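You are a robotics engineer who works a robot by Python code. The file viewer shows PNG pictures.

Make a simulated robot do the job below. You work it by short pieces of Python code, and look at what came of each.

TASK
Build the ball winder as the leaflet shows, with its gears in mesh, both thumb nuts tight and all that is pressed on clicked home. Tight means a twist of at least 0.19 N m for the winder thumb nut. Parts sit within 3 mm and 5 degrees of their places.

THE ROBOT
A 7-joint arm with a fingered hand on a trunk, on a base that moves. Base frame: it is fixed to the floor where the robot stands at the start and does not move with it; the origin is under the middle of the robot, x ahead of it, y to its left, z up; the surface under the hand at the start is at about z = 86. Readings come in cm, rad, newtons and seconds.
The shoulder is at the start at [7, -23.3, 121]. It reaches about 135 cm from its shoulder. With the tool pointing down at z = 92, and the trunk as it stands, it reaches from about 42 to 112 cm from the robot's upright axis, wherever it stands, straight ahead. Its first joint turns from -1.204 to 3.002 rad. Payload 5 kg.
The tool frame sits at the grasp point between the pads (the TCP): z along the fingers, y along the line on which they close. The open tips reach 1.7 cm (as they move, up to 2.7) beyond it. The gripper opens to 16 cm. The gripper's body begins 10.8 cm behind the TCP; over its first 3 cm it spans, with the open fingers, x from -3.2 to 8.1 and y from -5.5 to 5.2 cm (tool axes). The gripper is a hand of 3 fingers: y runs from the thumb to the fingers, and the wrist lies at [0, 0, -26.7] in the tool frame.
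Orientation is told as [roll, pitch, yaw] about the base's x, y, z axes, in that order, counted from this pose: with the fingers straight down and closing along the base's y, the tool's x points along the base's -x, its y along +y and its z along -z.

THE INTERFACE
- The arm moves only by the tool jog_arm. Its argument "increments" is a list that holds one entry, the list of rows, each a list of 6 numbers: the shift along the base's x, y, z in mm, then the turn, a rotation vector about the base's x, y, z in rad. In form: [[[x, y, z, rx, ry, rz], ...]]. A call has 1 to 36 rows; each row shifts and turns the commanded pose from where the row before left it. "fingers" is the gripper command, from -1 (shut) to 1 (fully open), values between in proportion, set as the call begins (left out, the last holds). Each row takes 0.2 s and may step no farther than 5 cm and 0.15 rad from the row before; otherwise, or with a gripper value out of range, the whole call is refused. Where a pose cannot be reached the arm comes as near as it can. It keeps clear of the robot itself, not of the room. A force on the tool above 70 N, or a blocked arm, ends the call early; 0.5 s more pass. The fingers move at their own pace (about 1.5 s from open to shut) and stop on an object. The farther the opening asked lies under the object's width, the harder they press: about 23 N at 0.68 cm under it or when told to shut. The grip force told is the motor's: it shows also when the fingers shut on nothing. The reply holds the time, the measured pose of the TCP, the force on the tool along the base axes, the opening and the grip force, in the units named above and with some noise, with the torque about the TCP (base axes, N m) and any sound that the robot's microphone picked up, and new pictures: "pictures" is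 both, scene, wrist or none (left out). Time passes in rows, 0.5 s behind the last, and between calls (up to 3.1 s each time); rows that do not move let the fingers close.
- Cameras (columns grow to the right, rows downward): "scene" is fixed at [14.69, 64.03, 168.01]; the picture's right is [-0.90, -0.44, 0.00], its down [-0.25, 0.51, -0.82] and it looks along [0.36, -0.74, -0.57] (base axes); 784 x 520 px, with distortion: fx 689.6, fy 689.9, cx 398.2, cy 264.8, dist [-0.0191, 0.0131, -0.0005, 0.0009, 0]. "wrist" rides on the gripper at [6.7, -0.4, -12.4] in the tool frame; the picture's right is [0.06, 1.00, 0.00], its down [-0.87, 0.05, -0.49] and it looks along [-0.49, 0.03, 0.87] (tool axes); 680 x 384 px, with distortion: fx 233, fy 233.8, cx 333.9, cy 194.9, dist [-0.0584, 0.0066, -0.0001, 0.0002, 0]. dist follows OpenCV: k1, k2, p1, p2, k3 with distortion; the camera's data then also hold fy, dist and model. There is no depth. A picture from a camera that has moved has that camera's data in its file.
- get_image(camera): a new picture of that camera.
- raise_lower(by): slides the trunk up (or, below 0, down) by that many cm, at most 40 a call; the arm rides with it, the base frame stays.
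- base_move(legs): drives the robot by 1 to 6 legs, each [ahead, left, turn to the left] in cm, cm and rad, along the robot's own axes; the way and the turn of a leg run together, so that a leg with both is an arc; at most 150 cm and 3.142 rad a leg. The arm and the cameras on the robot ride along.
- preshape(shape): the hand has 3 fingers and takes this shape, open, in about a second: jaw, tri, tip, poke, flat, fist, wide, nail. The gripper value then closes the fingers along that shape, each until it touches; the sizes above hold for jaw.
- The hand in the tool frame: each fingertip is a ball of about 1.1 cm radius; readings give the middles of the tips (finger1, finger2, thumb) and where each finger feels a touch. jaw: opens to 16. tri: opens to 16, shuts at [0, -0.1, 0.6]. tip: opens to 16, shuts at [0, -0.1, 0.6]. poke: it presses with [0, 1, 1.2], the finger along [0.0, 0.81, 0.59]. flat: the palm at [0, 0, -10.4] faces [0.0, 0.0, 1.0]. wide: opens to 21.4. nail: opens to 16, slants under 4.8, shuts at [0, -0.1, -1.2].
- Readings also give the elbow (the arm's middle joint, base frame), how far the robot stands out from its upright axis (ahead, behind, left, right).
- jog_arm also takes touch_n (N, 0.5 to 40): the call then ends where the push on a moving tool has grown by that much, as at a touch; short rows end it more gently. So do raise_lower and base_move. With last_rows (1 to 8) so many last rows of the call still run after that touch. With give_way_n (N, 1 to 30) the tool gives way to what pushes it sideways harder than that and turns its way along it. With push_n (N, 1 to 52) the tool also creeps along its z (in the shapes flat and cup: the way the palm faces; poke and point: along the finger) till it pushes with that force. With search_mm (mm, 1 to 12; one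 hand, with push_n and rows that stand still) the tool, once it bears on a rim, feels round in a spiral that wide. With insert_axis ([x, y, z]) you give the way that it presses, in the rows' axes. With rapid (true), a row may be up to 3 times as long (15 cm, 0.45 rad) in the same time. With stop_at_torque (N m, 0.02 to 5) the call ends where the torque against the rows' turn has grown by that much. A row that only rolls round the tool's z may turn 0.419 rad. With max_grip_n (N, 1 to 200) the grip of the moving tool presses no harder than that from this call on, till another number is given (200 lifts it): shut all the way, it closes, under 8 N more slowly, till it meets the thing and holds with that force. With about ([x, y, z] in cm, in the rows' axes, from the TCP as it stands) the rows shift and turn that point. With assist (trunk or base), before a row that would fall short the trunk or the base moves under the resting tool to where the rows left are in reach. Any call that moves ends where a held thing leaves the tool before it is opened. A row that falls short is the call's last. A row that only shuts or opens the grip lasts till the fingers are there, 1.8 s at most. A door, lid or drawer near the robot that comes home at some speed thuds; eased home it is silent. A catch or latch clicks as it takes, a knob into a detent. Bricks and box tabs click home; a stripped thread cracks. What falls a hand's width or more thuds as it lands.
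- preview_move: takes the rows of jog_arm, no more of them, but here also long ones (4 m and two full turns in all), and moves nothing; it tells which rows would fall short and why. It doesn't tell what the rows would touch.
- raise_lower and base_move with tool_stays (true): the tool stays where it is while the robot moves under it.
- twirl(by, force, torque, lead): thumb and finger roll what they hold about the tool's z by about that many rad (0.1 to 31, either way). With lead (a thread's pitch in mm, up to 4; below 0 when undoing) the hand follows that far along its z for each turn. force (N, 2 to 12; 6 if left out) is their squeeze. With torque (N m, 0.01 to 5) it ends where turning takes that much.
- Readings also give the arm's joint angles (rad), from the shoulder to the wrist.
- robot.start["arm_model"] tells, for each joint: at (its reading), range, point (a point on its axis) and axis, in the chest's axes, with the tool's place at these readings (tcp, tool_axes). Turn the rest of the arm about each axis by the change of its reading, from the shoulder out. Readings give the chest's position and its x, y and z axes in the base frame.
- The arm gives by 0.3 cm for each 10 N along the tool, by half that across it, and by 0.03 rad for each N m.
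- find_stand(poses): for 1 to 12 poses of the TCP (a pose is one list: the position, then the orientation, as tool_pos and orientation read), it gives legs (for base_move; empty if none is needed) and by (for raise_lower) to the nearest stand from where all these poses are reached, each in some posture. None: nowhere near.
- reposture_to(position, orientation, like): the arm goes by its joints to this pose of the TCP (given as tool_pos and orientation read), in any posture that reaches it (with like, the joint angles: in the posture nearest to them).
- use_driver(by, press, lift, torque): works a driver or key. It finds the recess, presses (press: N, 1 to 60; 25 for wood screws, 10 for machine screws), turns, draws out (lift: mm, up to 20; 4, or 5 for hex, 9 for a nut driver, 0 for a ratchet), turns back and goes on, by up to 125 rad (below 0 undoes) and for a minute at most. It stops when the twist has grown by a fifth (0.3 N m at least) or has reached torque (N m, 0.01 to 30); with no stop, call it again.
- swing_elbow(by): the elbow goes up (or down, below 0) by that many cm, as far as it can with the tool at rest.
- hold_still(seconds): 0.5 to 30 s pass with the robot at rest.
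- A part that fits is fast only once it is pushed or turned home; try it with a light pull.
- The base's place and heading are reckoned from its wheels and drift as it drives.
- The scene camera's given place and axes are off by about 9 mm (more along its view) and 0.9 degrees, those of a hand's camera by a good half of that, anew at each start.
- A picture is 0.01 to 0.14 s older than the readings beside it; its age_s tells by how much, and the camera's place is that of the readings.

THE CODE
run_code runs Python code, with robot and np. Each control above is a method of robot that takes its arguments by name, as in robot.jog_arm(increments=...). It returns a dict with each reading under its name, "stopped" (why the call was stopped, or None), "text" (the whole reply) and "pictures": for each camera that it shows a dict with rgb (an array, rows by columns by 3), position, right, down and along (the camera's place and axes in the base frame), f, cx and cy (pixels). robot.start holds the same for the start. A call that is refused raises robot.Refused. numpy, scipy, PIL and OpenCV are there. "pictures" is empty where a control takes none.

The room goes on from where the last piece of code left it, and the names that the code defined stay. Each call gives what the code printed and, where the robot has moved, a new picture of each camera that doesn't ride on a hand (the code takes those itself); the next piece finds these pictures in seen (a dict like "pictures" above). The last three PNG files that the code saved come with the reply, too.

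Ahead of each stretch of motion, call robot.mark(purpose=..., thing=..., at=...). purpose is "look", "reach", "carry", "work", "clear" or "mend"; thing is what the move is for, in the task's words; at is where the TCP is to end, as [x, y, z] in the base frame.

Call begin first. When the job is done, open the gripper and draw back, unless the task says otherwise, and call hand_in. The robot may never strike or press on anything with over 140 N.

Request:
begin()

```text
The code runs in /workdir/runs/start0.
clock: 0.0
tool_pos: [69.41, 3.99, 114.37]
orientation: [0.001, 0.001, 0.0]
contact_force: [0.5, 0.1, 0.6]
torque: [0.01, -0.03, -0.03]
finger_gap: 15.98
grasp_force: 0.0
shape: jaw
fingertips: [[1.43, 9.02, 0.69], [-1.47, 9.0, 0.74], [-0.02, -9.22, 0.47]]
joint angles: [2.171, 0.297, -1.758, 1.761, -1.461, 0.557, 1.44]
elbow: [52.7, -36.13, 151.21]
trunk travel left (down, up): [-60.0, 34.0]
robot x, y, heading: [-0.21, -0.41, 0.002]
stands out: [75.0, 28.0, 28.0, 44.1]
chest position: [0.61, -0.26, 121.01]
chest axes: [[1.0, 0.0, -0.0045], [0.0, 1.0, 0.0023], [0.0045, -0.0023, 1.0]]
at 0 s; pictures: scene
```

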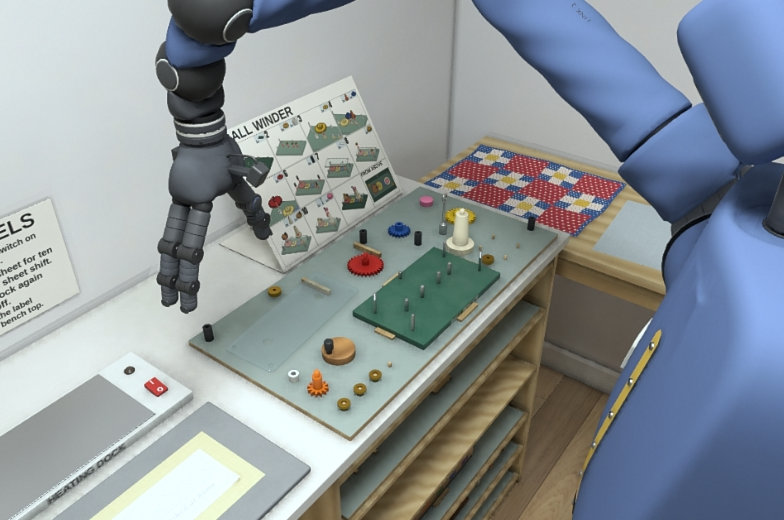

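```python
from PIL import Image
import cv2, json
print(robot.start.keys())
print(robot.start['arm_model'])
s=robot.get_image(camera='scene'); w=robot.get_image(camera='wrist')
print(s.keys()); 
sp=s['pictures']['scene']; wp=w['pictures']['wrist']
for p in (sp,wp): print({k:v for k,v in p.items() if k!='rgb'})
Image.fromarray(wp['rgb']).resize((1360,768),Image.LANCZOS).save('w0.png')
Image.fromarray(sp['rgb'][60:460,170:600]).resize((1720,1600),Image.LANCZOS).save('s0.png')
print([m for m in dir(robot) if not m.startswith('_')])
```

```text
dict_keys(['stopped', 'text', 'clock', 'tool_pos', 'orientation', 'contact_force', 'torque', 'finger_gap', 'grasp_force', 'shape', 'fingertips', 'joint angles', 'elbow', 'trunk travel left (down, up)', 'robot x, y, heading', 'stands out', 'chest position', 'chest axes', 'pictures', 'arm_model'])
{'at': [2.17067, 0.29618, -1.75824, 1.76051, -1.46102, 0.55711, 1.44077], 'range': [[-1.15192, 2.96706], [-0.40143, 2.56563], [-2.56563, 2.56563], [0.03491, 2.51327], [-1.46608, 1.46608], [-2.00713, 2.00713], [-3.00197, 3.00197]], 'point': [[6.45, -14.25, 0.12], [6.45, -23.05, 0.14], [19.71, -27.95, 9.31], [51.93, -35.83, 30.73], [63.04, 5.23, 28.71], [68.04, 4.56, 20.76], [68.08, 4.53, 15.26]], 'axis': [[0.0, -1.0, 0.0023], [0.5683, -0.0019, -0.8228], [0.787, -0.2907, 0.5443], [-0.5137, 0.1801, 0.8389], [0.8373, -0.1083, 0.5359], [0.1299, 0.9915, -0.0026], [0.0081, -0.0037, -1.0]], 'slides': [False, False, False, False, False, False, False], 'tcp': [68.26, 4.46, -5.91], 'tool_axes': [[-1.0, 0.0002, -0.0081], [0.0002, 1.0, -0.0037], [0.0081, -0.0037, -1.0]]}
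dict_keys(['stopped', 'text', 'taken', 'pictures'])
{'position': array([ 14.69,  64.03, 168.01]), 'right': array([-0.8988, -0.4384,  0.    ]), 'down': array([-0.248 ,  0.5083, -0.8247]), 'along': array([ 0.3615, -0.7412, -0.5656]), 'f': 689.6, 'cx': 398.2, 'cy': 264.8, 'fy': 689.9, 'dist': array([-0.0191,  0.0131, -0.0005,  0.0009,  0.    ]), 'model': 'radial', 'age_s': 0.102}
{'position': array([ 62.7 ,   3.63, 126.88]), 'right': array([-0.063 ,  0.998 ,  0.0012]), 'down': array([0.869 , 0.0543, 0.4917]), 'along': array([ 0.4907,  0.032 , -0.8708]), 'f': 233.0, 'cx': 333.9, 'cy': 194.9, 'fy': 233.8, 'dist': array([-0.0584,  0.0066, -0.0001,  0.0002,  0.    ]), 'model': 'radial', 'age_s': 0.028}
['Refused', 'start']
at 0 s; pictures: w0.png, s0.png
```

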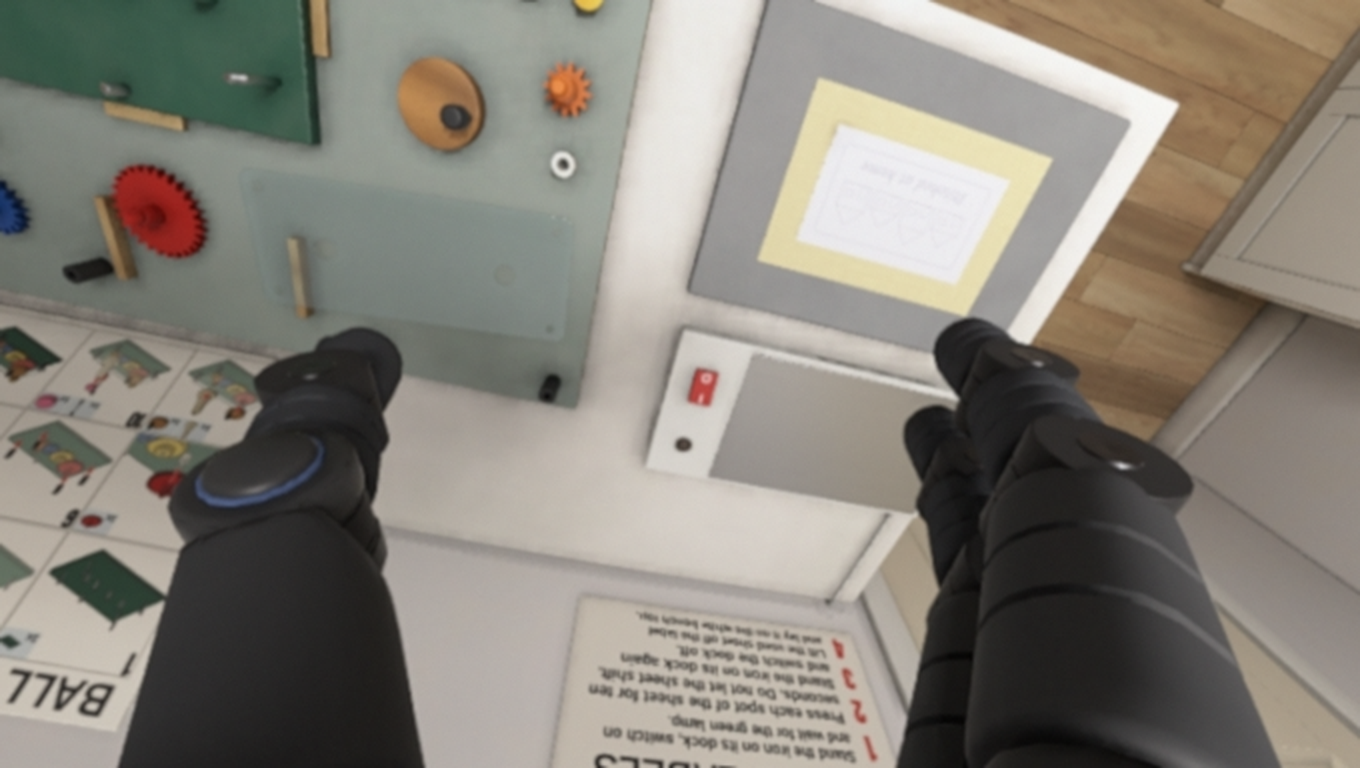

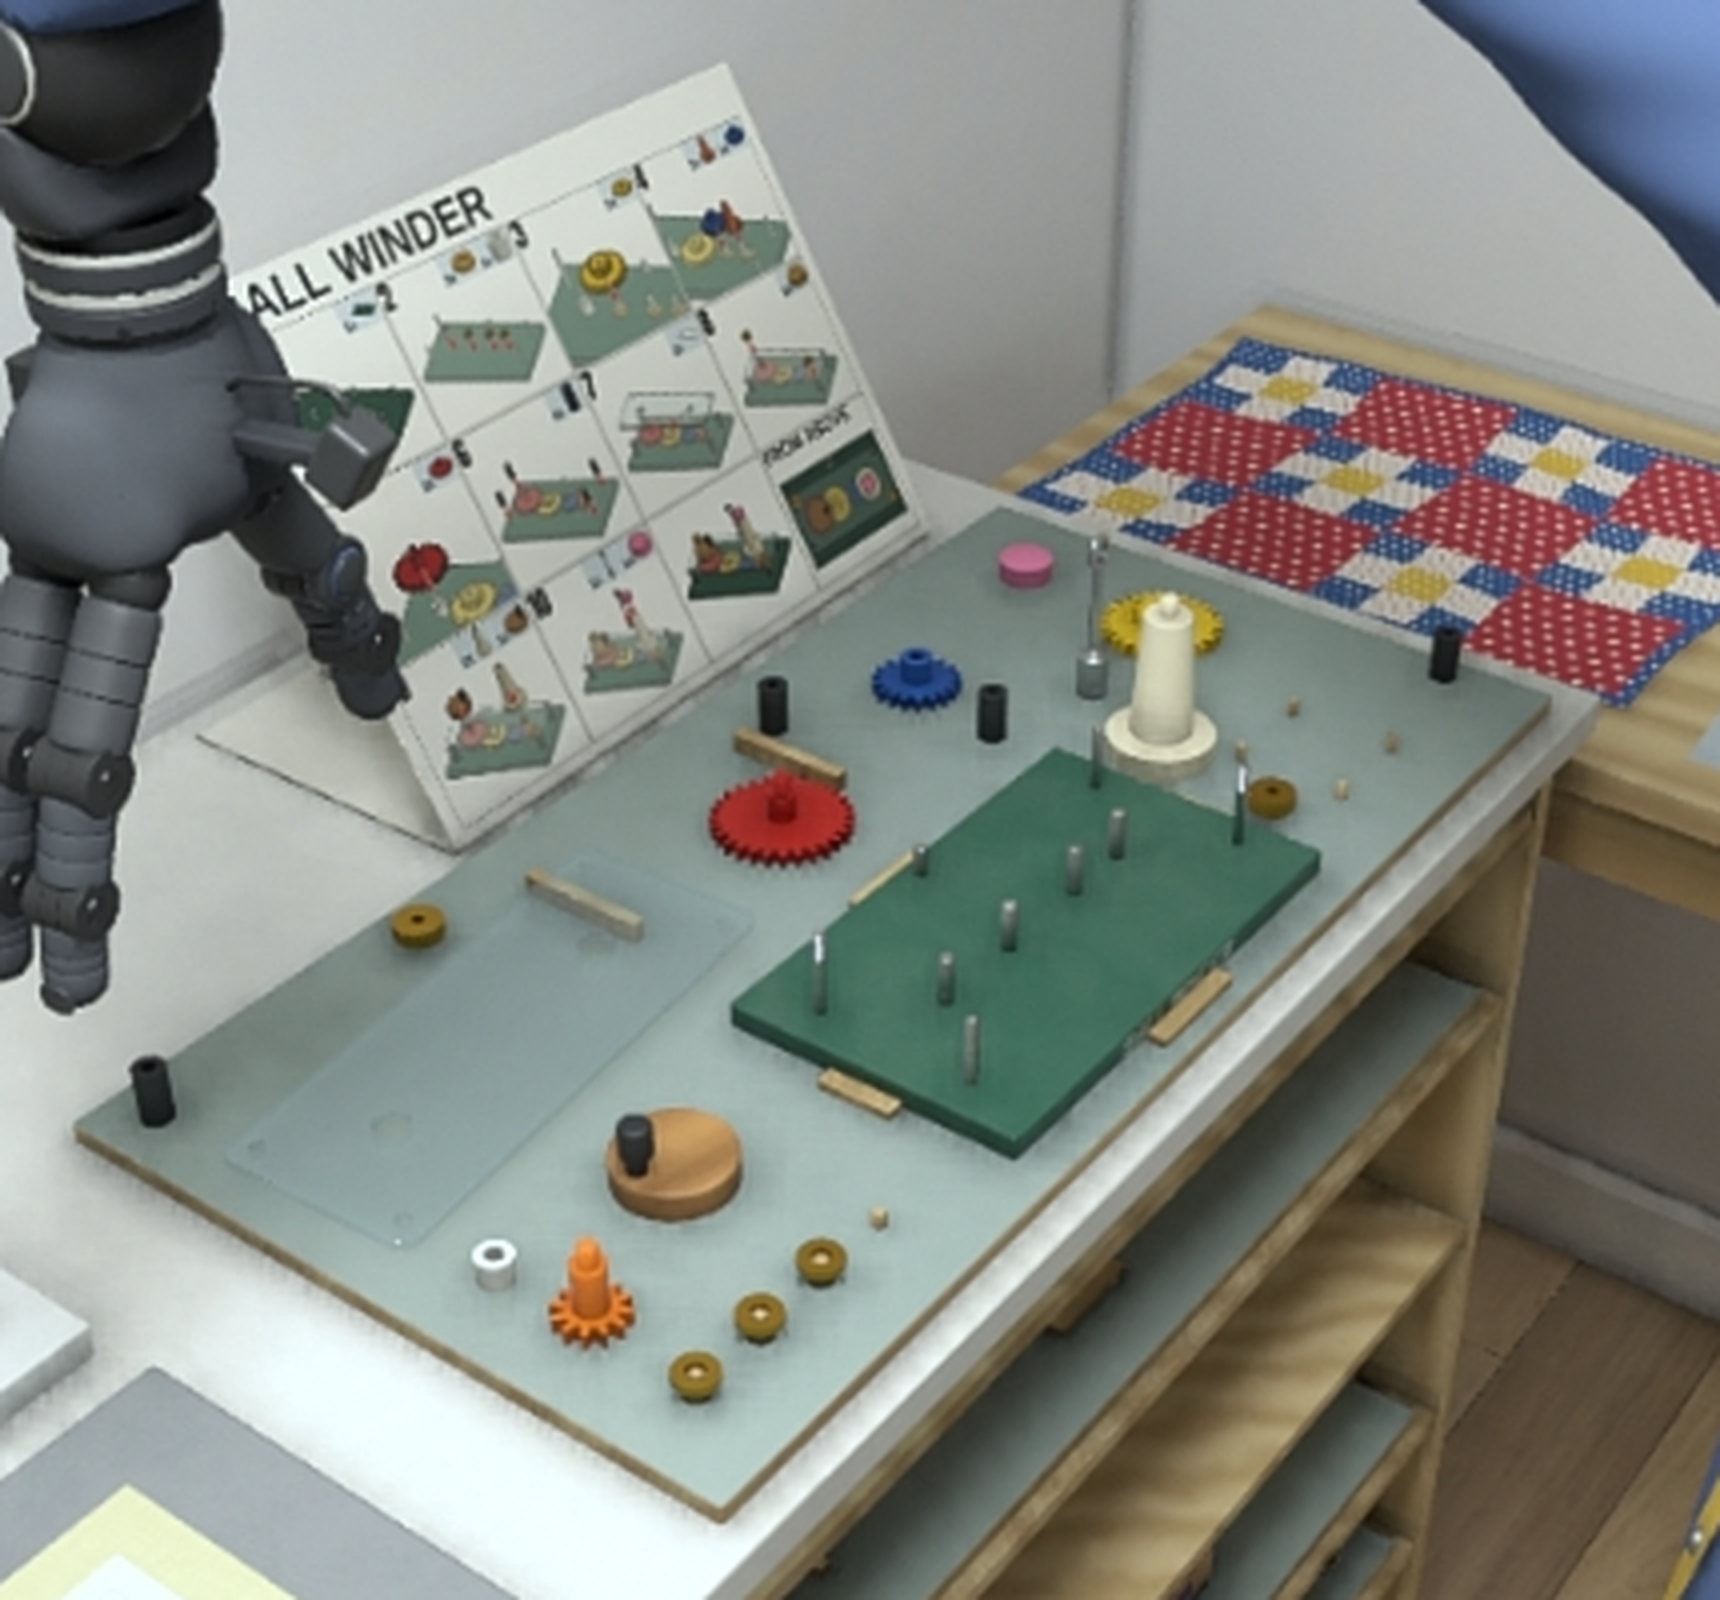

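```python
from scipy.spatial.transform import Rotation as Rot
np.set_printoptions(precision=2,suppress=True,linewidth=150)
def Kof(p): return np.array([[p['f'],0,p['cx']],[0,p['fy'],p['cy']],[0,0,1.]])
def Rof(p): return np.array([p['right'],p['down'],p['along']])
def ray(p,uv):
    n=cv2.undistortPointsIter(np.array([[uv]],float),Kof(p),np.array(p['dist']),None,None,(cv2.TERM_CRITERIA_COUNT|cv2.TERM_CRITERIA_EPS,100,1e-9))[0,0]
    d=Rof(p).T@np.array([n[0],n[1],1.]); return d/np.linalg.norm(d)
def onz(p,uv,z):
    d=ray(p,uv); o=np.array(p['position']); return o+d*(z-o[2])/d[2]
def proj(p,X):
    X=np.atleast_2d(np.array(X,float)); c=(X-p['position'])@Rof(p).T
    x=c[:,0]/c[:,2]; y=c[:,1]/c[:,2]; k1,k2,p1,p2,k3=p['dist']; r2=x*x+y*y
    f=1+k1*r2+k2*r2*r2+k3*r2**3
    xd=x*f+2*p1*x*y+p2*(r2+2*x*x); yd=y*f+p1*(r2+2*y*y)+2*p2*x*y
    return np.stack([p['f']*xd+p['cx'],p['fy']*yd+p['cy']],1)
def tri(obs):
    A=np.zeros((3,3));b=np.zeros(3)
    for p,uv in obs:
        d=ray(p,uv);M=np.eye(3)-np.outer(d,d);A+=M;b+=M@p['position']
    X=np.linalg.solve(A,b)
    return X,[np.round(proj(p,X)[0]-uv,1) for p,uv in obs]
def snap(cam,n=6):
    ps=[robot.get_image(camera=cam)['pictures'][cam] for _ in range(n)]
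    p=dict(ps[-1]); p['rgb']=np.mean([q['rgb'].astype(float) for q in ps],0)
    for k in ('position','right','down','along'): p[k]=np.mean([q[k] for q in ps],0)
    return p
def crop(p,box,sc,name,gam=1.0,grid=0):
    x0,y0,x1,y1=box
    im=np.clip(255*(np.clip(p['rgb'],0,255)/255.)**gam,0,255).astype(np.uint8)
    im=Image.fromarray(im[y0:y1,x0:x1]).resize((int((x1-x0)*sc),int((y1-y0)*sc)),Image.BICUBIC)
    im.save(name); return im
S0=snap('scene',12); W0=snap('wrist',8)
def s4(x,y): return ((x+.5)/4-.5+170,(y+.5)/4-.5+60)
def w2(x,y): return ((x+.5)/2-.5,(y+.5)/2-.5)
pairs={'white':((494,1252),(563,164)),'orange_top':((588,1245),(560,88)),'knob':((634,1125),(455,118)),'blackTop':((148,1062),(548,394)),'trayc':((77,1130),(577,406)),'basec':((734,1005),(316,142)),'red top':((782,775),(137,220))}
for k,(a,b) in pairs.items(): print(k,tri([(S0,s4(*a)),(W0,w2(*b))]))
for k,a in {'c1':(77,1130),'c2':(722,1510),'c3':(1550,700),'c4':(1000,508),'leafBL':(457,845),'leafBR':(928,530)}.items(): print(k,onz(S0,s4(*a),86.5))
crop(S0,(215,65,410,280),7,'s1.png')
```

```text
white (array([65.81, -3.28, 90.02]), [array([ 4.5, -1.1]), array([3.6, 4.3])])
orange_top (array([61.06, -2.86, 92.75]), [array([ 3.5, -1.3]), array([3.4, 3.9])])
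knob (array([62.98, -9.58, 93.12]), [array([ 3. , -1.5]), array([3.9, 3.2])])
blackTop (array([84.92, -5.45, 90.96]), [array([5. , 1.4]), array([2. , 4.6])])
trayc (array([88.39, -3.69, 87.05]), [array([4.4, 1.6]), array([1.3, 3.7])])
basec (array([ 64.64, -20.63,  91.09]), [array([ 1.9, -1.6]), array([3.6, 1.7])])
red top (array([ 69.67, -34.15,  93.83]), [array([ 0.4, -0.7]), array([1.6, 0.1])])
c1 [89.87 -4.14 86.5 ]
c2 [52.94  2.43 86.5 ]
c3 [ 40.11 -69.04  86.5 ]
c4 [ 77.13 -76.22  86.5 ]
leafBL [ 87.03 -30.44  86.5 ]
leafBR [ 79.93 -71.66  86.5 ]
at 0 s; pictures: s1.png
```

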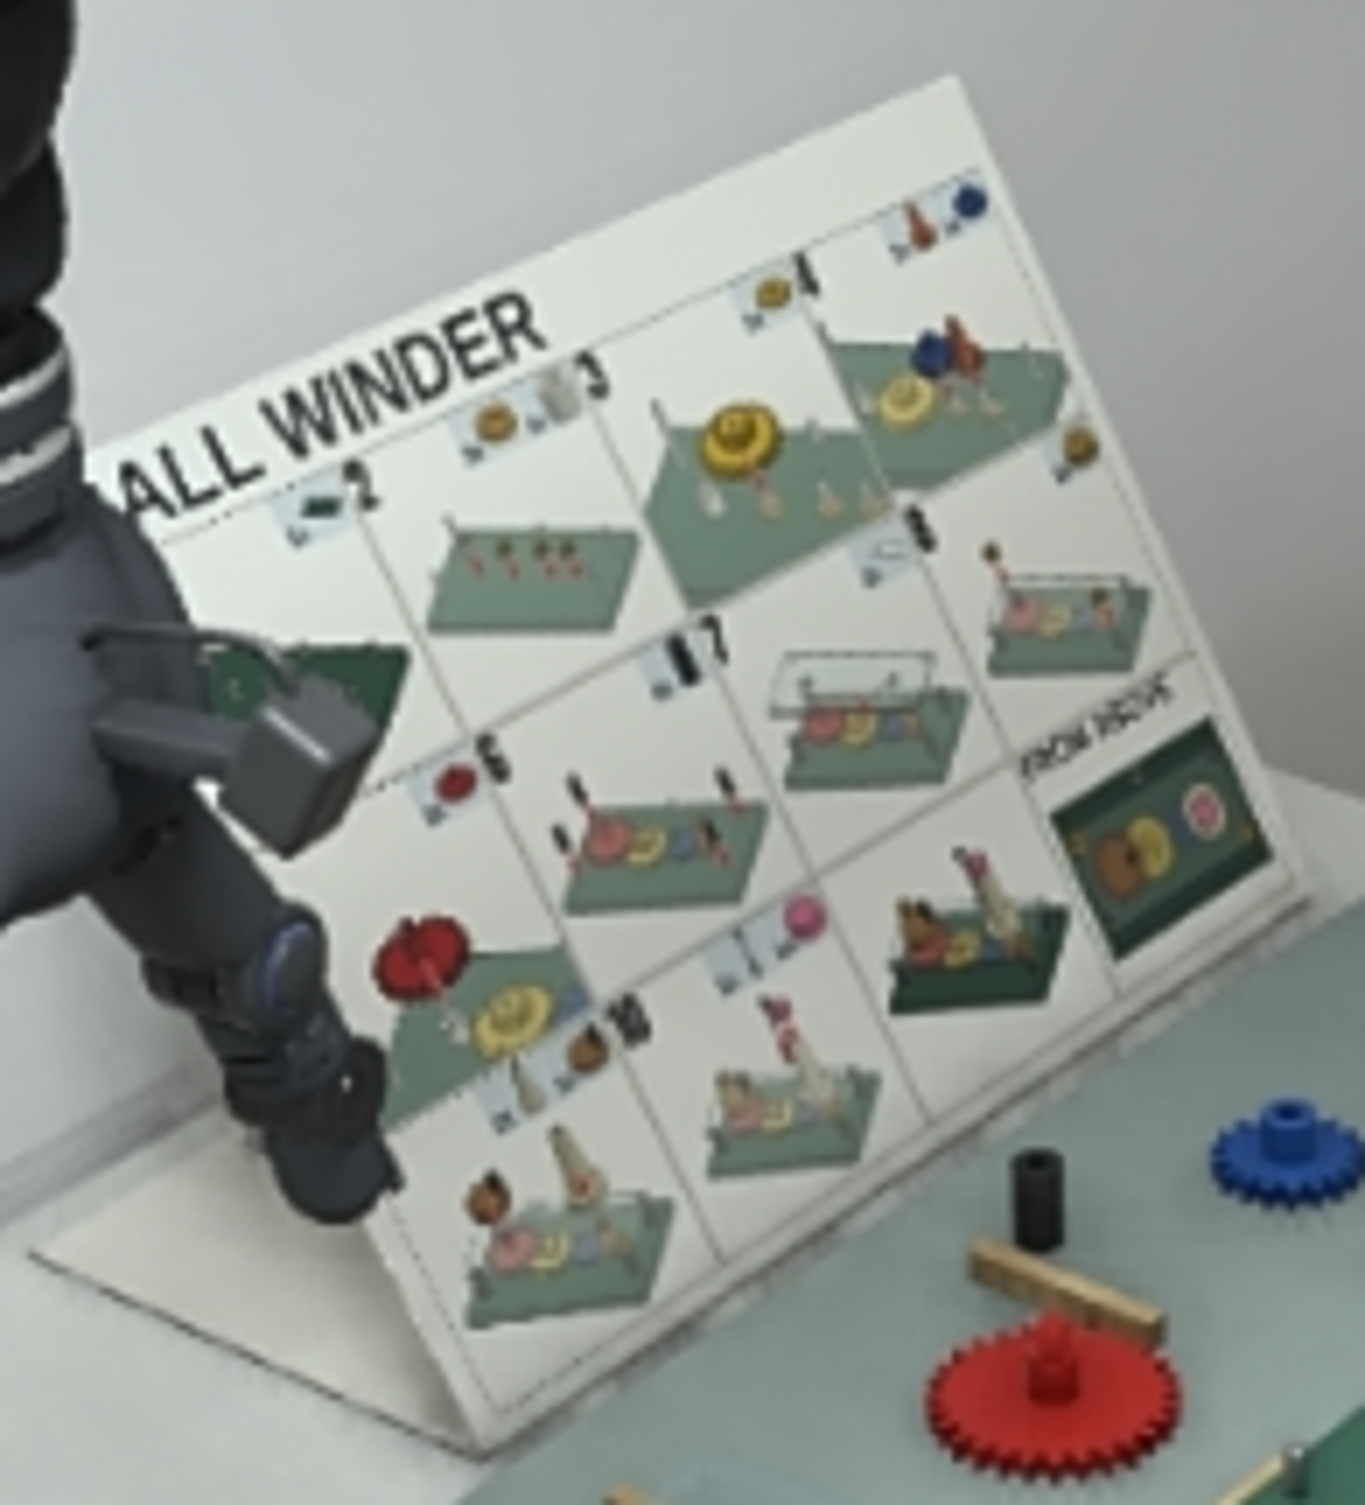

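```python
BL=onz(S0,s4(457,845),86.3); BR=onz(S0,s4(928,530),86.3)
e=(BR-BL)/np.linalg.norm(BR-BL); print(BL,BR,np.linalg.norm(BR-BL),e)
d=ray(S0,s4(725,65)); o=S0['position']; t=((BR-o)@e)/(d@e); TR=o+t*d; print(TR,np.linalg.norm(TR-BR),(TR-BR)/np.linalg.norm(TR-BR))
up=(TR-BR)/np.linalg.norm(TR-BR); nrm=np.cross(e,up); print(nrm)
LC=(BL+TR)/2; print('center',LC)
R0=np.diag([-1.,1,-1])
def Rtool(ori): return Rot.from_euler('xyz',ori).as_matrix()@R0
def oriof(R): return Rot.from_matrix(R@R0.T).as_euler('xyz')
st=robot.start
Rt=Rtool(st['orientation']); print(Rt.T@(W0['position']-np.array(st['tool_pos'])), Rof(W0)@Rt)
for k,a,z in [('w1',(696,1370),88),('w2',(760,1310),88),('w3',(821,1255),88),('nut1',(418,920),88),('nut2',(1272,792),88),('pink',(1026,558),88),('yellow',(1162,622),87.5),('blue',(916,680),87.5),('red',(782,818),87.5),('cone',(1160,740),88),('guide',(1092,690),87),('blk1',(773,728),87),('blk2',(992,735),87),('blk3',(1444,676),87),('blk4',(156,1118),87),('ax1',(946,1000),88.5),('ax2',(1009,946),88.5),('ax3',(1074,890),88.5),('ax4',(1117,855),88.5)]: print(k,onz(S0,s4(*a),z))
```

```text
[ 87.21 -30.67  86.3 ] [ 80.09 -71.99  86.3 ] 41.92945803890051 [-0.17 -0.99  0.  ]
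[ 94.73 -74.52 112.7 ] 30.293738595218556 [ 0.48 -0.08  0.87]
[-0.86  0.15  0.49]
center [ 90.97 -52.59  99.5 ]
[  6.72  -0.35 -12.5 ] [[ 0.06  1.   -0.  ]
 [-0.87  0.05 -0.49]
 [-0.49  0.03  0.87]]
w1 [56.7 -2.3 88. ]
w2 [56.03 -6.37 88.  ]
w3 [ 55.29 -10.32  88.  ]
nut1 [ 83.83 -22.51  88.  ]
nut2 [ 50.24 -51.36  88.  ]
pink [ 71.97 -68.58  88.  ]
yellow [ 62.19 -65.93  87.5 ]
blue [ 72.14 -53.98  87.5 ]
red [ 72.4 -38.7  87.5]
cone [ 57.35 -53.45  88.  ]
guide [ 63.21 -58.05  87.  ]
blk1 [ 77.32 -46.79  87.  ]
blk2 [ 66.28 -51.39  87.  ]
blk3 [ 46.   -68.11  87.  ]
blk4 [86.76 -5.94 87.  ]
ax1 [ 57.71 -27.55  88.5 ]
ax2 [ 56.8  -32.64  88.5 ]
ax3 [ 55.81 -38.2   88.5 ]
ax4 [ 55.06 -41.89  88.5 ]
at 0 s; pictures: none, as the robot has not moved
```

```python
import pickle,time
LOG=[]; PICS={'S0':S0,'W0':W0}
cur=dict(robot.start)
W0['tp']=np.array(cur['tool_pos']); W0['ori']=np.array(cur['orientation'])
def show(r,keys=('tool_pos','orientation','contact_force','torque','finger_gap','grasp_force','fingertips')):
    print(r['text'])
def upd(r):
    global cur
    cur=r; LOG.append({k:v for k,v in r.items() if k!='pictures'}); return r
def P(): return np.array(cur['tool_pos'],float)
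def RR(): return Rtool(cur['orientation'])
def rows_path(wps,step=4.0,astep=0.12,ease=True,p0=None,R_0=None):
    # wps: list of (pos,ori or None); smooth path through the waypoints
    ps=[P() if p0 is None else np.array(p0,float)]; Rs=[RR() if R_0 is None else R_0]
    for p,o in wps:
        ps.append(np.array(p,float)); Rs.append(Rs[-1] if o is None else (Rtool(o) if np.ndim(o)==1 else o))
    L=[max(np.linalg.norm(ps[i+1]-ps[i])/step,Rot.from_matrix(Rs[i+1]@Rs[i].T).magnitude()/astep,1e-6) for i in range(len(wps))]
    cum=np.r_[0,np.cumsum(L)]; T=cum[-1]
    if ease and T>2:
        n=int(np.ceil(T+1.2)); w=np.ones(n); w[0]=w[-1]=0.4
    else:
        n=max(1,int(np.ceil(T))); w=np.ones(n)
    s=np.cumsum(w)/w.sum()*T
    rows=[];pp,Rp=ps[0],Rs[0]
    for si in s:
        i=min(np.searchsorted(cum,si-1e-9)-1,len(L)-1); i=max(i,0); f=(si-cum[i])/L[i]
        p=ps[i]+f*(ps[i+1]-ps[i]); R=Rot.from_rotvec(f*Rot.from_matrix(Rs[i+1]@Rs[i].T).as_rotvec()).as_matrix()@Rs[i]
        rows.append([float(x) for x in np.r_[(p-pp)*10,Rot.from_matrix(R@Rp.T).as_rotvec()]]); pp,Rp=p,R
    return rows
def go(wps,step=4.0,astep=0.12,quiet=False,pad=0,**kw):
    rows=rows_path(wps,step,astep)+[[0.]*6]*pad
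    r=upd(robot.jog_arm(increments=[rows],**kw))
    if not quiet: brief(r)
    return r
def brief(r):
    print('t',r['clock'],'pos',r['tool_pos'],'ori',r['orientation'],'F',r['contact_force'],'T',r['torque'],'gap',r['finger_gap'],'grip',r['grasp_force'],'stop',r['stopped'])
    std=('clock','tool_pos','orientation','contact_force','torque','finger_gap','grasp_force','shape','joint angles','elbow','trunk travel','robot x','stands out','chest')
    for l in r['text'].split('\n'):
        if not l.startswith(std): print('   ',l)
def wpic(name,n=6):
    p=snap('wrist',n); p['tp']=P(); p['ori']=np.array(cur['orientation']); p['tips']=np.array(cur['fingertips']); PICS[name]=p; return p
def full(p,name,sc=2,gam=1.0,rot=True):
    im=crop(p,(0,0,p['rgb'].shape[1],p['rgb'].shape[0]),sc,name,gam)
    return im
YAW=-0.175
CAM=np.array([6.7,-0.4,-12.4])
oL=[0,-0.54,YAW]
L1=LC-10*e+21*nrm-Rtool(oL)@CAM; L2=LC+10*e+21*nrm-Rtool(oL)@CAM; print(L1,L2)
A=[64,-20,108]
print(robot.preview_move(increments=[rows_path([(A,[0,-0.1,YAW]),(L1,oL),(L2,oL)])])['text'])
robot.mark(purpose='look',thing='leaflet',at=[float(x) for x in L1])
r=go([(A,[0,-0.1,YAW])]); print(r['text'])
WA=wpic('WA'); full(WA,'w.png')
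```

```text
[ 86.64 -41.35 102.61] [ 83.25 -61.06 102.61]
every row is in reach
fingertips at the last pose, as now bent (base frame): [[83.7, -52.0, 101.4], [86.2, -52.4, 102.9], [81.7, -70.1, 102.4]]
t 2.8 pos [63.8, -20.11, 108.1] ori [0.0, -0.099, -0.171] F [0.1, -0.2, -0.5] T [0.01, 0.01, 0.02] gap 15.99 grip 0.0 stop None
    fingertips: [[1.47, 8.96, 0.64], [-1.49, 9.06, 0.6], [-0.02, -9.22, 0.47]]
    joints allow a turn about the tool's z of: [1.396, -4.538]
clock: 2.8
tool_pos: [63.8, -20.11, 108.1]
orientation: [0.0, -0.099, -0.171]
contact_force: [0.1, -0.2, -0.5]
torque: [0.01, 0.01, 0.02]
finger_gap: 15.99
grasp_force: 0.0
shape: jaw
fingertips: [[1.47, 8.96, 0.64], [-1.49, 9.06, 0.6], [-0.02, -9.22, 0.47]]
joint angles: [2.4, 0.681, -2.112, 2.171, -1.243, 0.421, 1.574]
elbow: [39.23, -56.17, 153.13]
joints allow a turn about the tool's z of: [1.396, -4.538]
trunk travel left (down, up): [-60.0, 34.0]
robot x, y, heading: [-0.21, -0.41, 0.002]
stands out: [68.2, 28.0, 28.0, 66.3]
chest position: [0.29, -0.39, 120.82]
chest axes: [[1.0, -0.0001, -0.0037], [0.0001, 1.0, 0.0038], [0.0037, -0.0038, 1.0]]
at 3 s; pictures: scene, w.png
```

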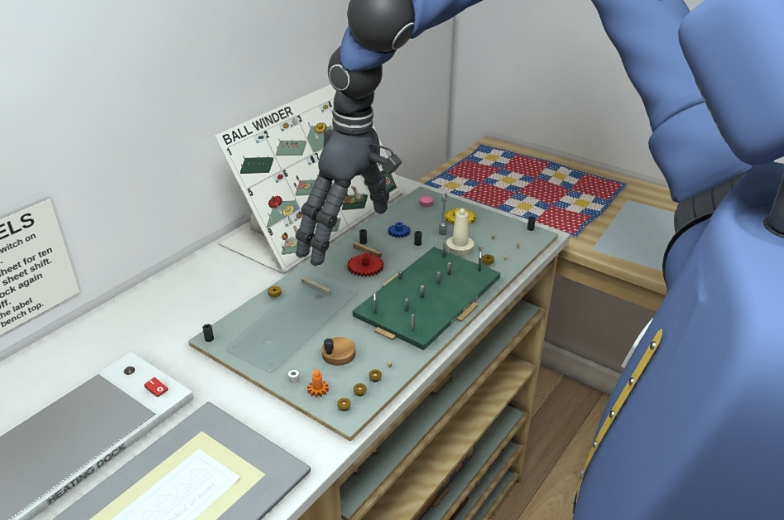

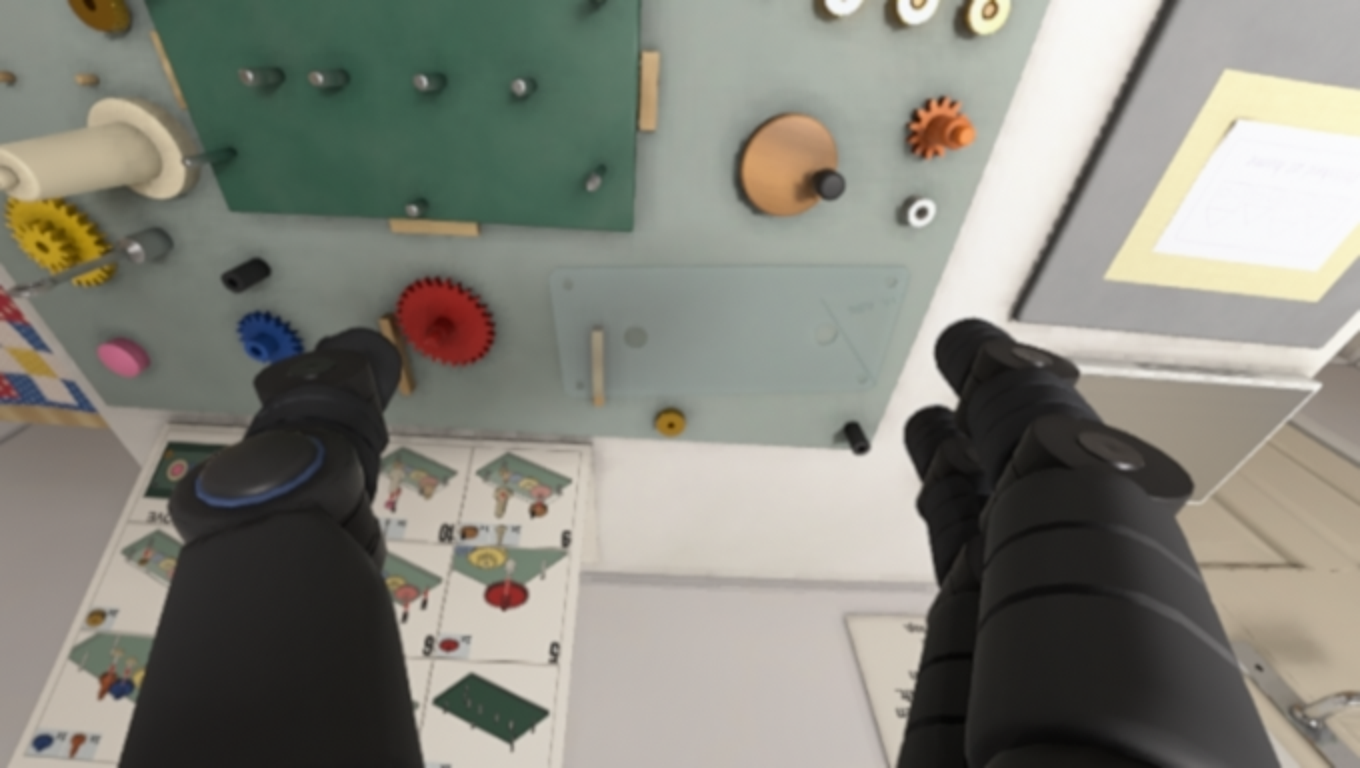

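```python
print(tri([(S0,s4(457,845)),(WA,w2(592,443))]), onz(WA,w2(592,443),86.3), onz(WA,w2(172,426),86.3))
print(tri([(S0,s4(1098,540)),(WA,w2(10,295))]), tri([(S0,s4(1168,598)),(WA,w2(2,178))]))
r=go([(L1,oL)])
WL1=wpic('WL1',10)
def rotcrop(p,box,sc,name,gam=1):
    im=crop(p,box,sc,name,gam).rotate(180); im.save(name)
rotcrop(WL1,(150,0,530,384),4,'w.png')
```

```text
(array([ 85.92, -29.91,  86.38]), [array([3.2, 3.2]), array([0.5, 4.7])]) [ 84.79 -29.78  86.3 ] [ 78.45 -72.05  86.3 ]
(array([ 60.04, -50.18, 101.45]), [array([ 0.4, -1.5]), array([ 4.6, -1.5])]) (array([ 55.55, -48.52,  99.81]), [array([ 0.2, -0.3]), array([ 1.4, -0.1])])
t 5.1 pos [86.52, -41.14, 102.76] ori [0.001, -0.537, -0.178] F [0.9, 0.0, 0.2] T [-0.01, -0.01, -0.01] gap 15.99 grip 0.0 stop None
    fingertips: [[1.47, 8.96, 0.64], [-1.49, 9.06, 0.6], [-0.02, -9.22, 0.47]]
    joints allow a turn about the tool's z of: [1.92, -4.014]
at 5 s; pictures: scene, w.png
```

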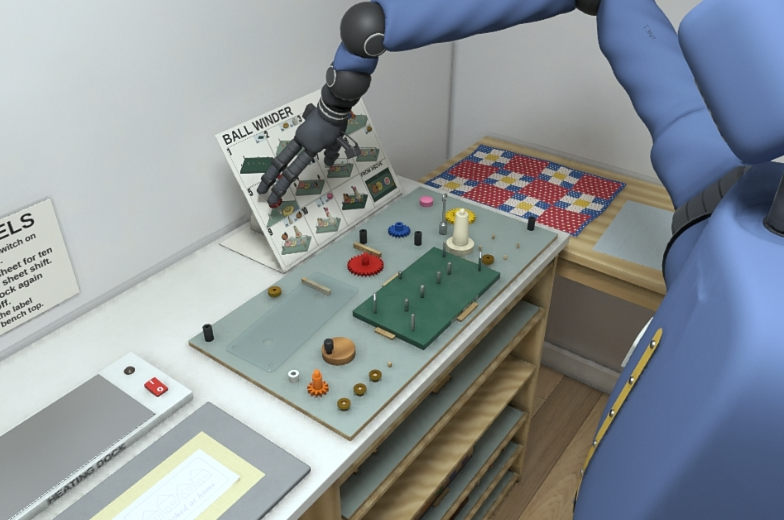

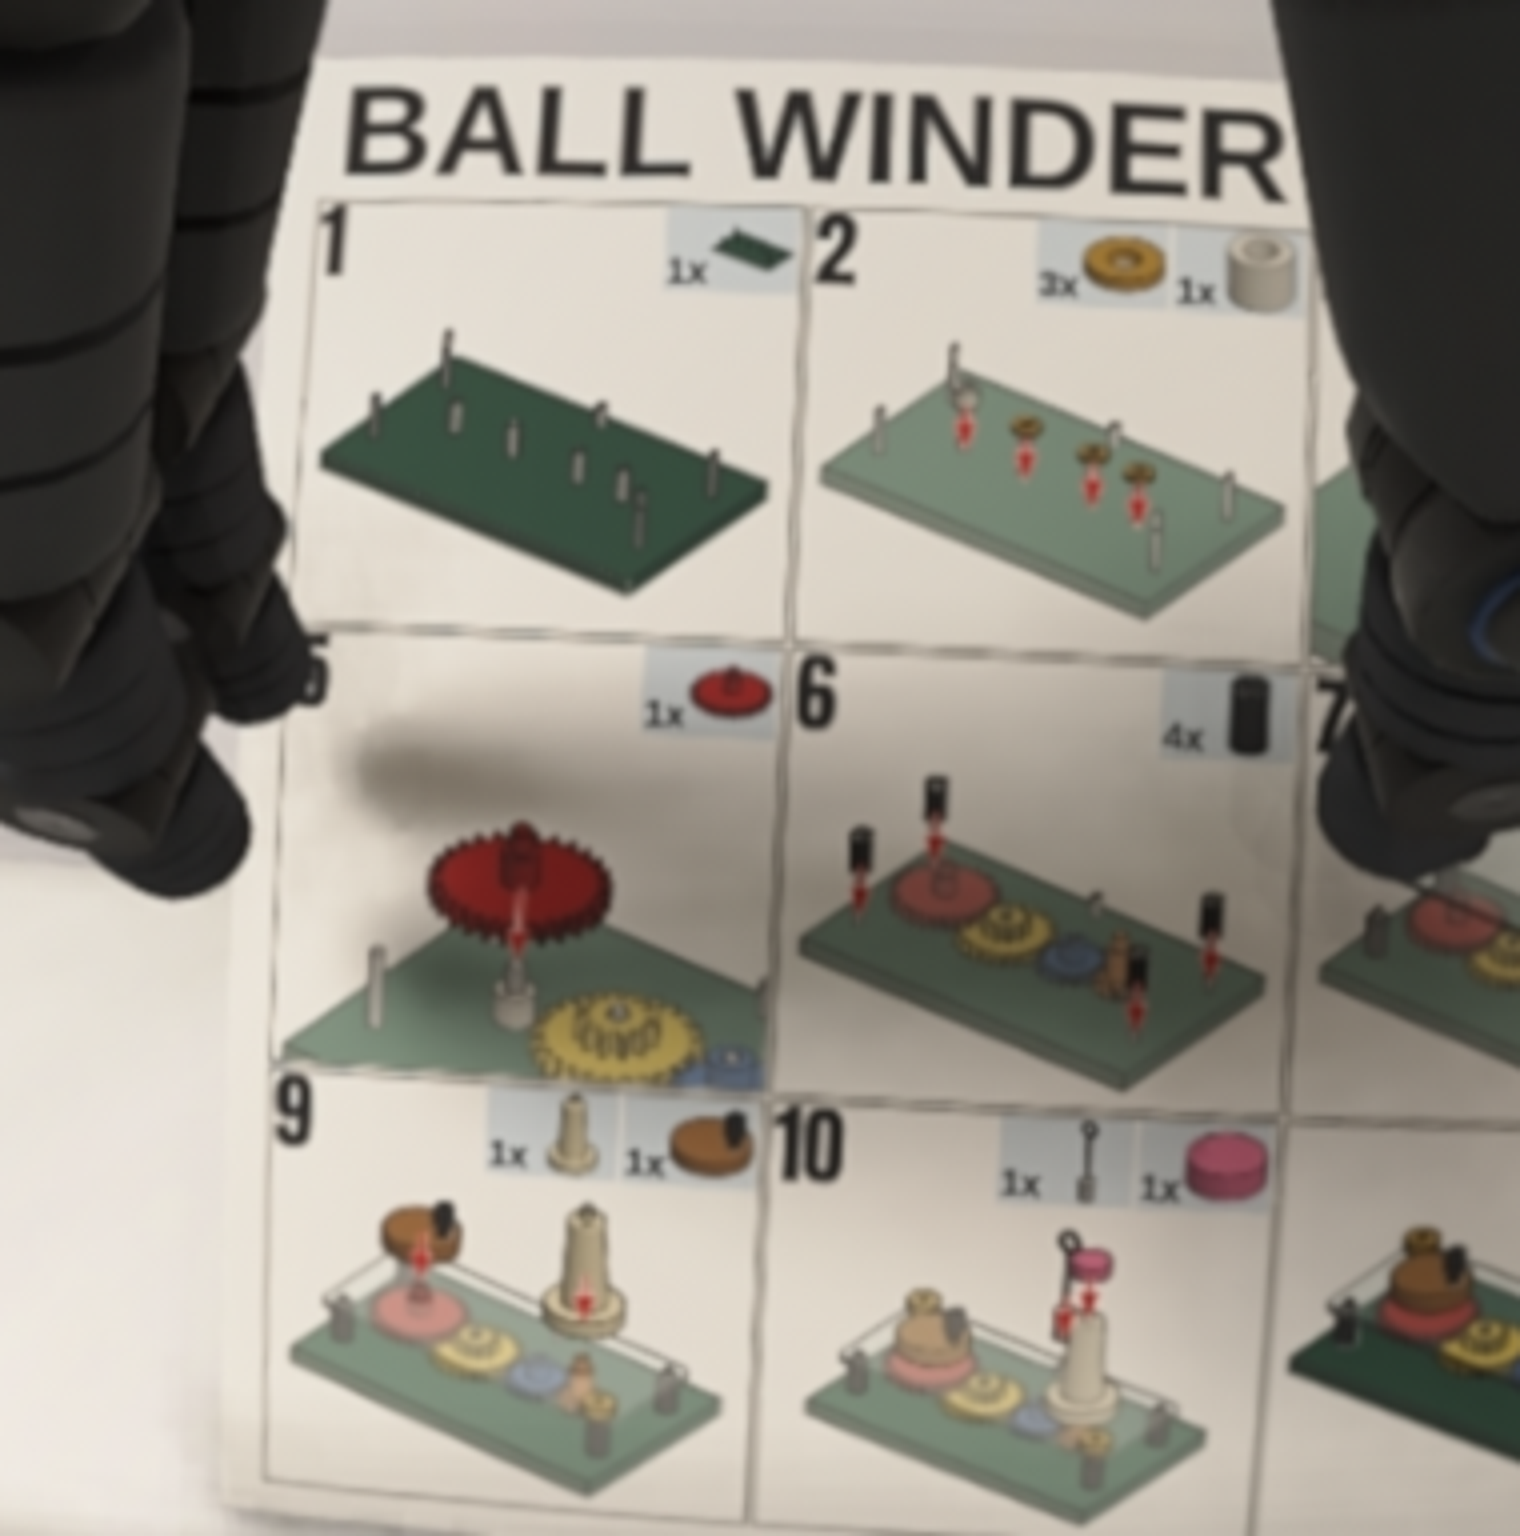

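```python
robot.mark(purpose='look',thing='leaflet',at=[float(x) for x in L2])
r=go([(L2+0.5*nrm,oL)])
WL2=wpic('WL2',10)
rotcrop(WL2,(150,0,530,384),4,'w.png')
full(WL2,'w2.png')
```

```text
t 7.0 pos [82.98, -61.09, 102.65] ori [0.003, -0.541, -0.179] F [0.0, 0.2, 0.4] T [0.05, -0.02, -0.02] gap 15.99 grip 0.0 stop None
    fingertips: [[1.47, 8.96, 0.64], [-1.49, 9.06, 0.6], [-0.02, -9.22, 0.47]]
    joints allow a turn about the tool's z of: [2.269, -3.665]
at 7 s; pictures: scene, w.png, w2.png
```

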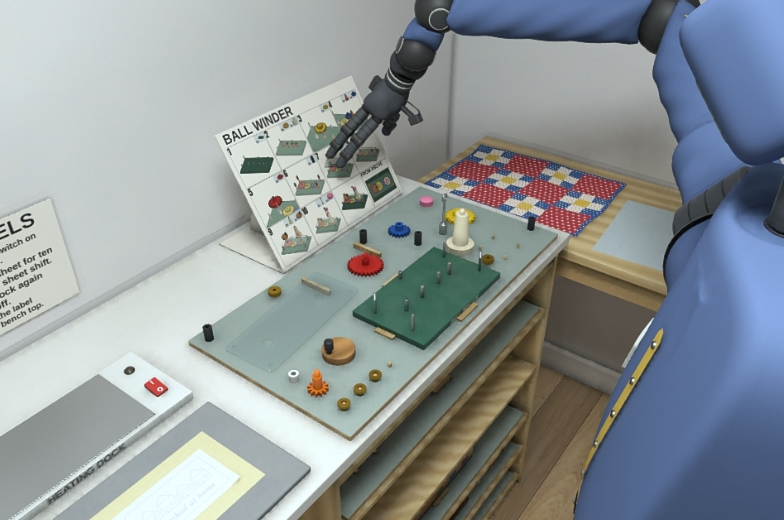

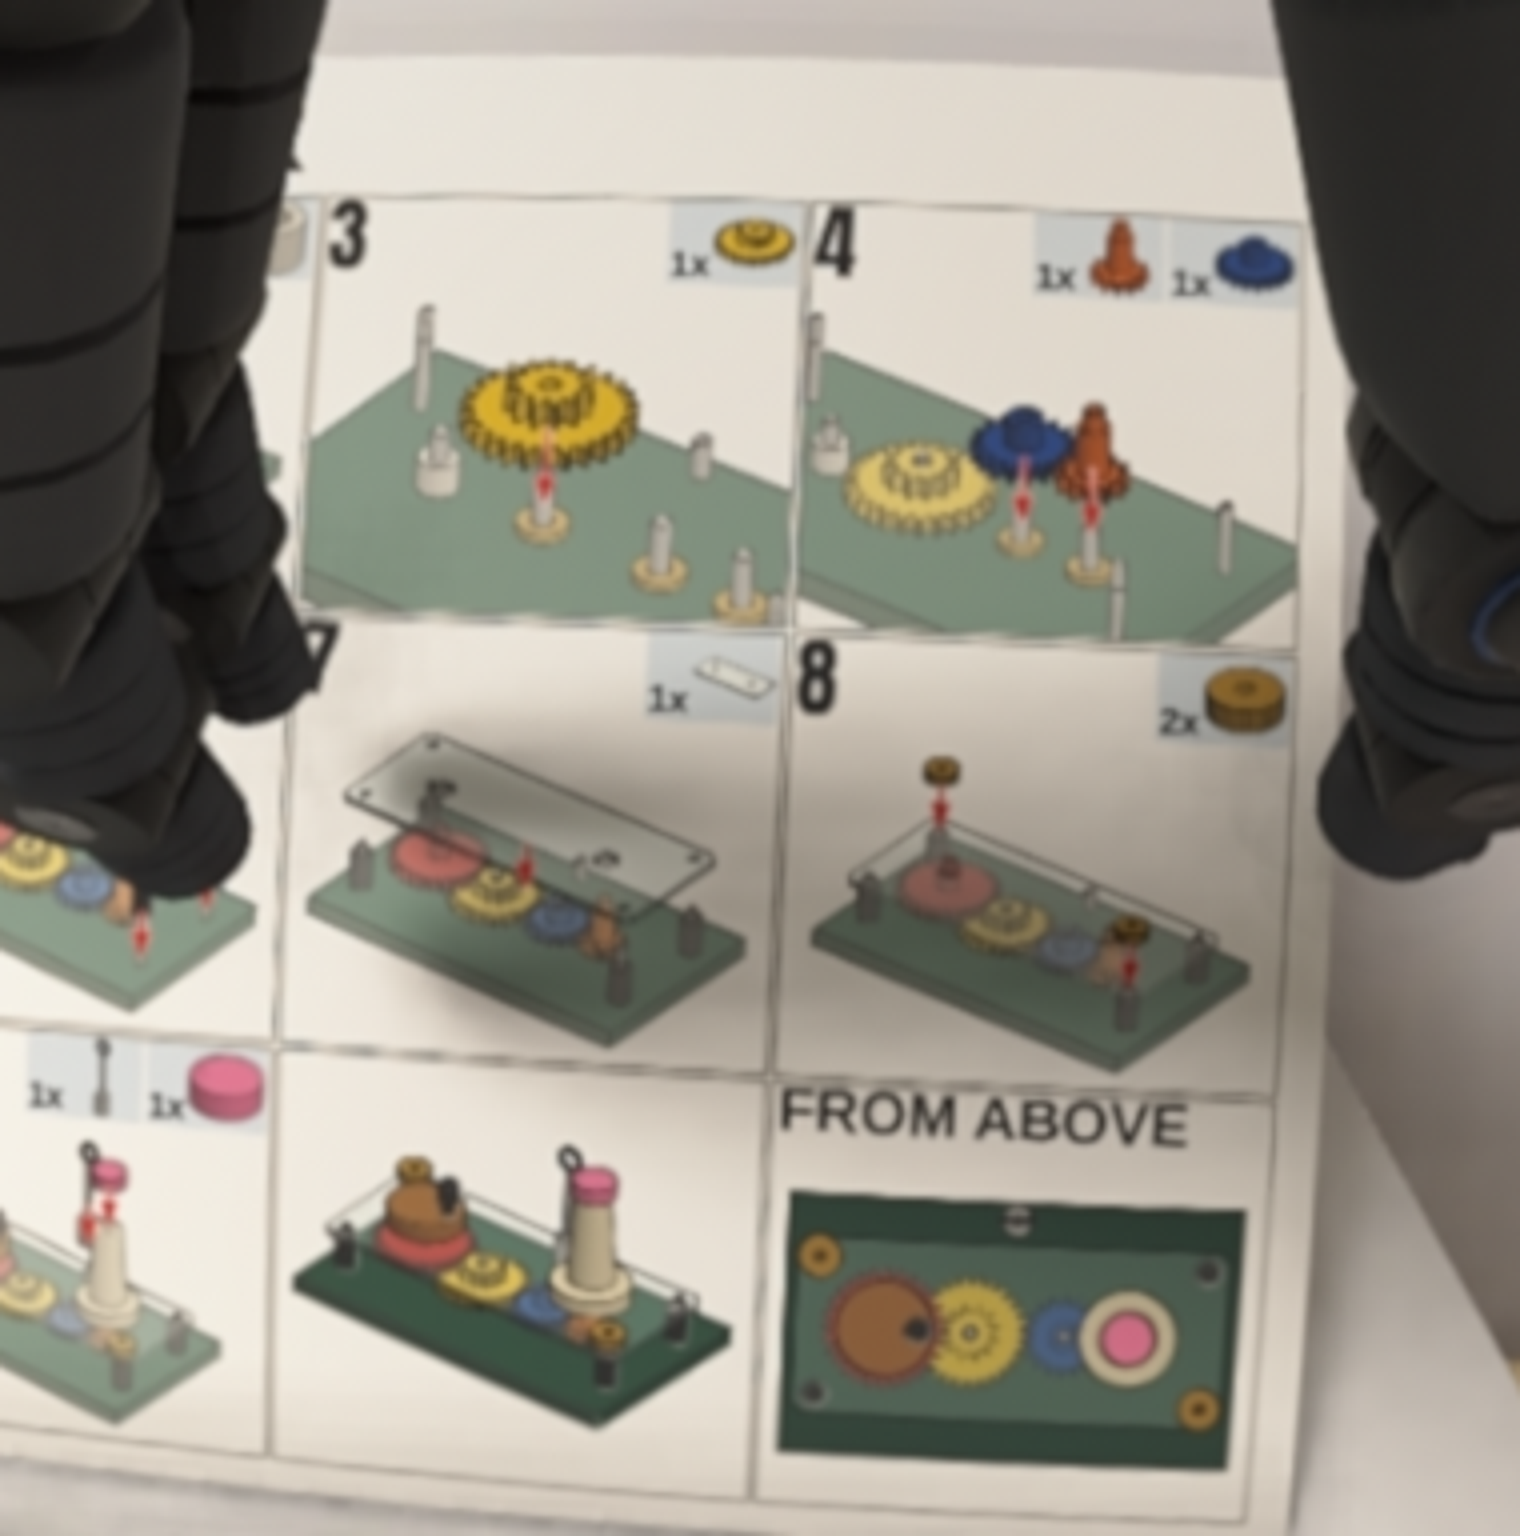

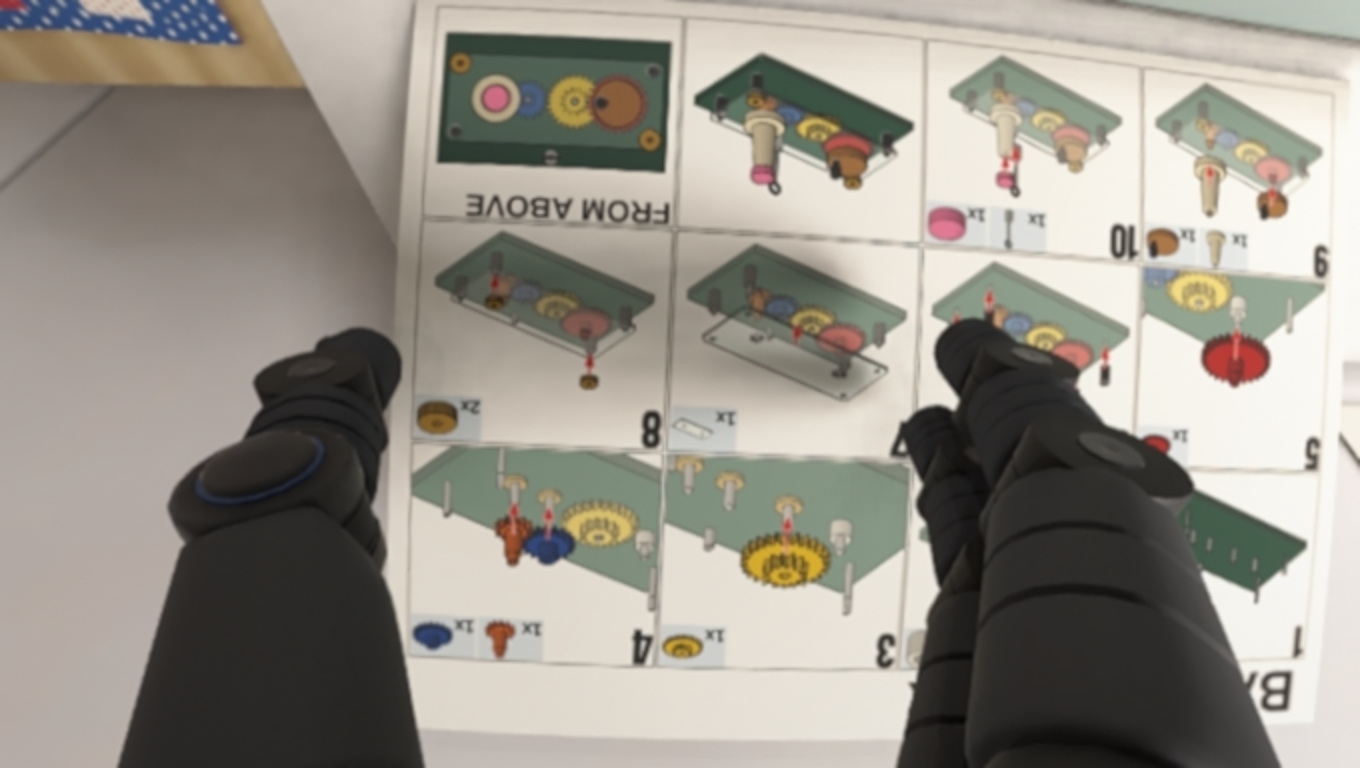

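```python
robot.mark(purpose='reach',thing='brass washer',at=[55,-9,92])
O0=[0,0,YAW]
r=go([([73,-57,108],[0,-0.25,YAW]),([63,-53,109],O0)])
WB=wpic('WB',8); full(WB,'w1.png')
r=go([([59,-40,107],O0),([57,-30,101],O0)])
WC=wpic('WC',8); full(WC,'w2.png')
S1=snap('scene',12); PICS['S1']=S1
```

```text
t 9.5 pos [63.16, -52.75, 109.09] ori [-0.004, -0.005, -0.171] F [-0.3, -0.7, -0.2] T [-0.01, 0.01, 0.04] gap 15.99 grip 0.1 stop None
    fingertips: [[1.47, 8.96, 0.64], [-1.49, 9.06, 0.6], [-0.02, -9.22, 0.47]]
    joints allow a turn about the tool's z of: [2.094, -3.84]
t 11.5 pos [56.86, -30.13, 101.04] ori [-0.001, -0.003, -0.183] F [-0.1, 0.3, -0.1] T [-0.03, 0.0, -0.02] gap 15.99 grip 0.1 stop None
    fingertips: [[1.47, 8.96, 0.64], [-1.49, 9.06, 0.6], [-0.02, -9.22, 0.47]]
    joints allow a turn about the tool's z of: [1.396, -4.363]
at 11 s; pictures: scene, w1.png, w2.png
```

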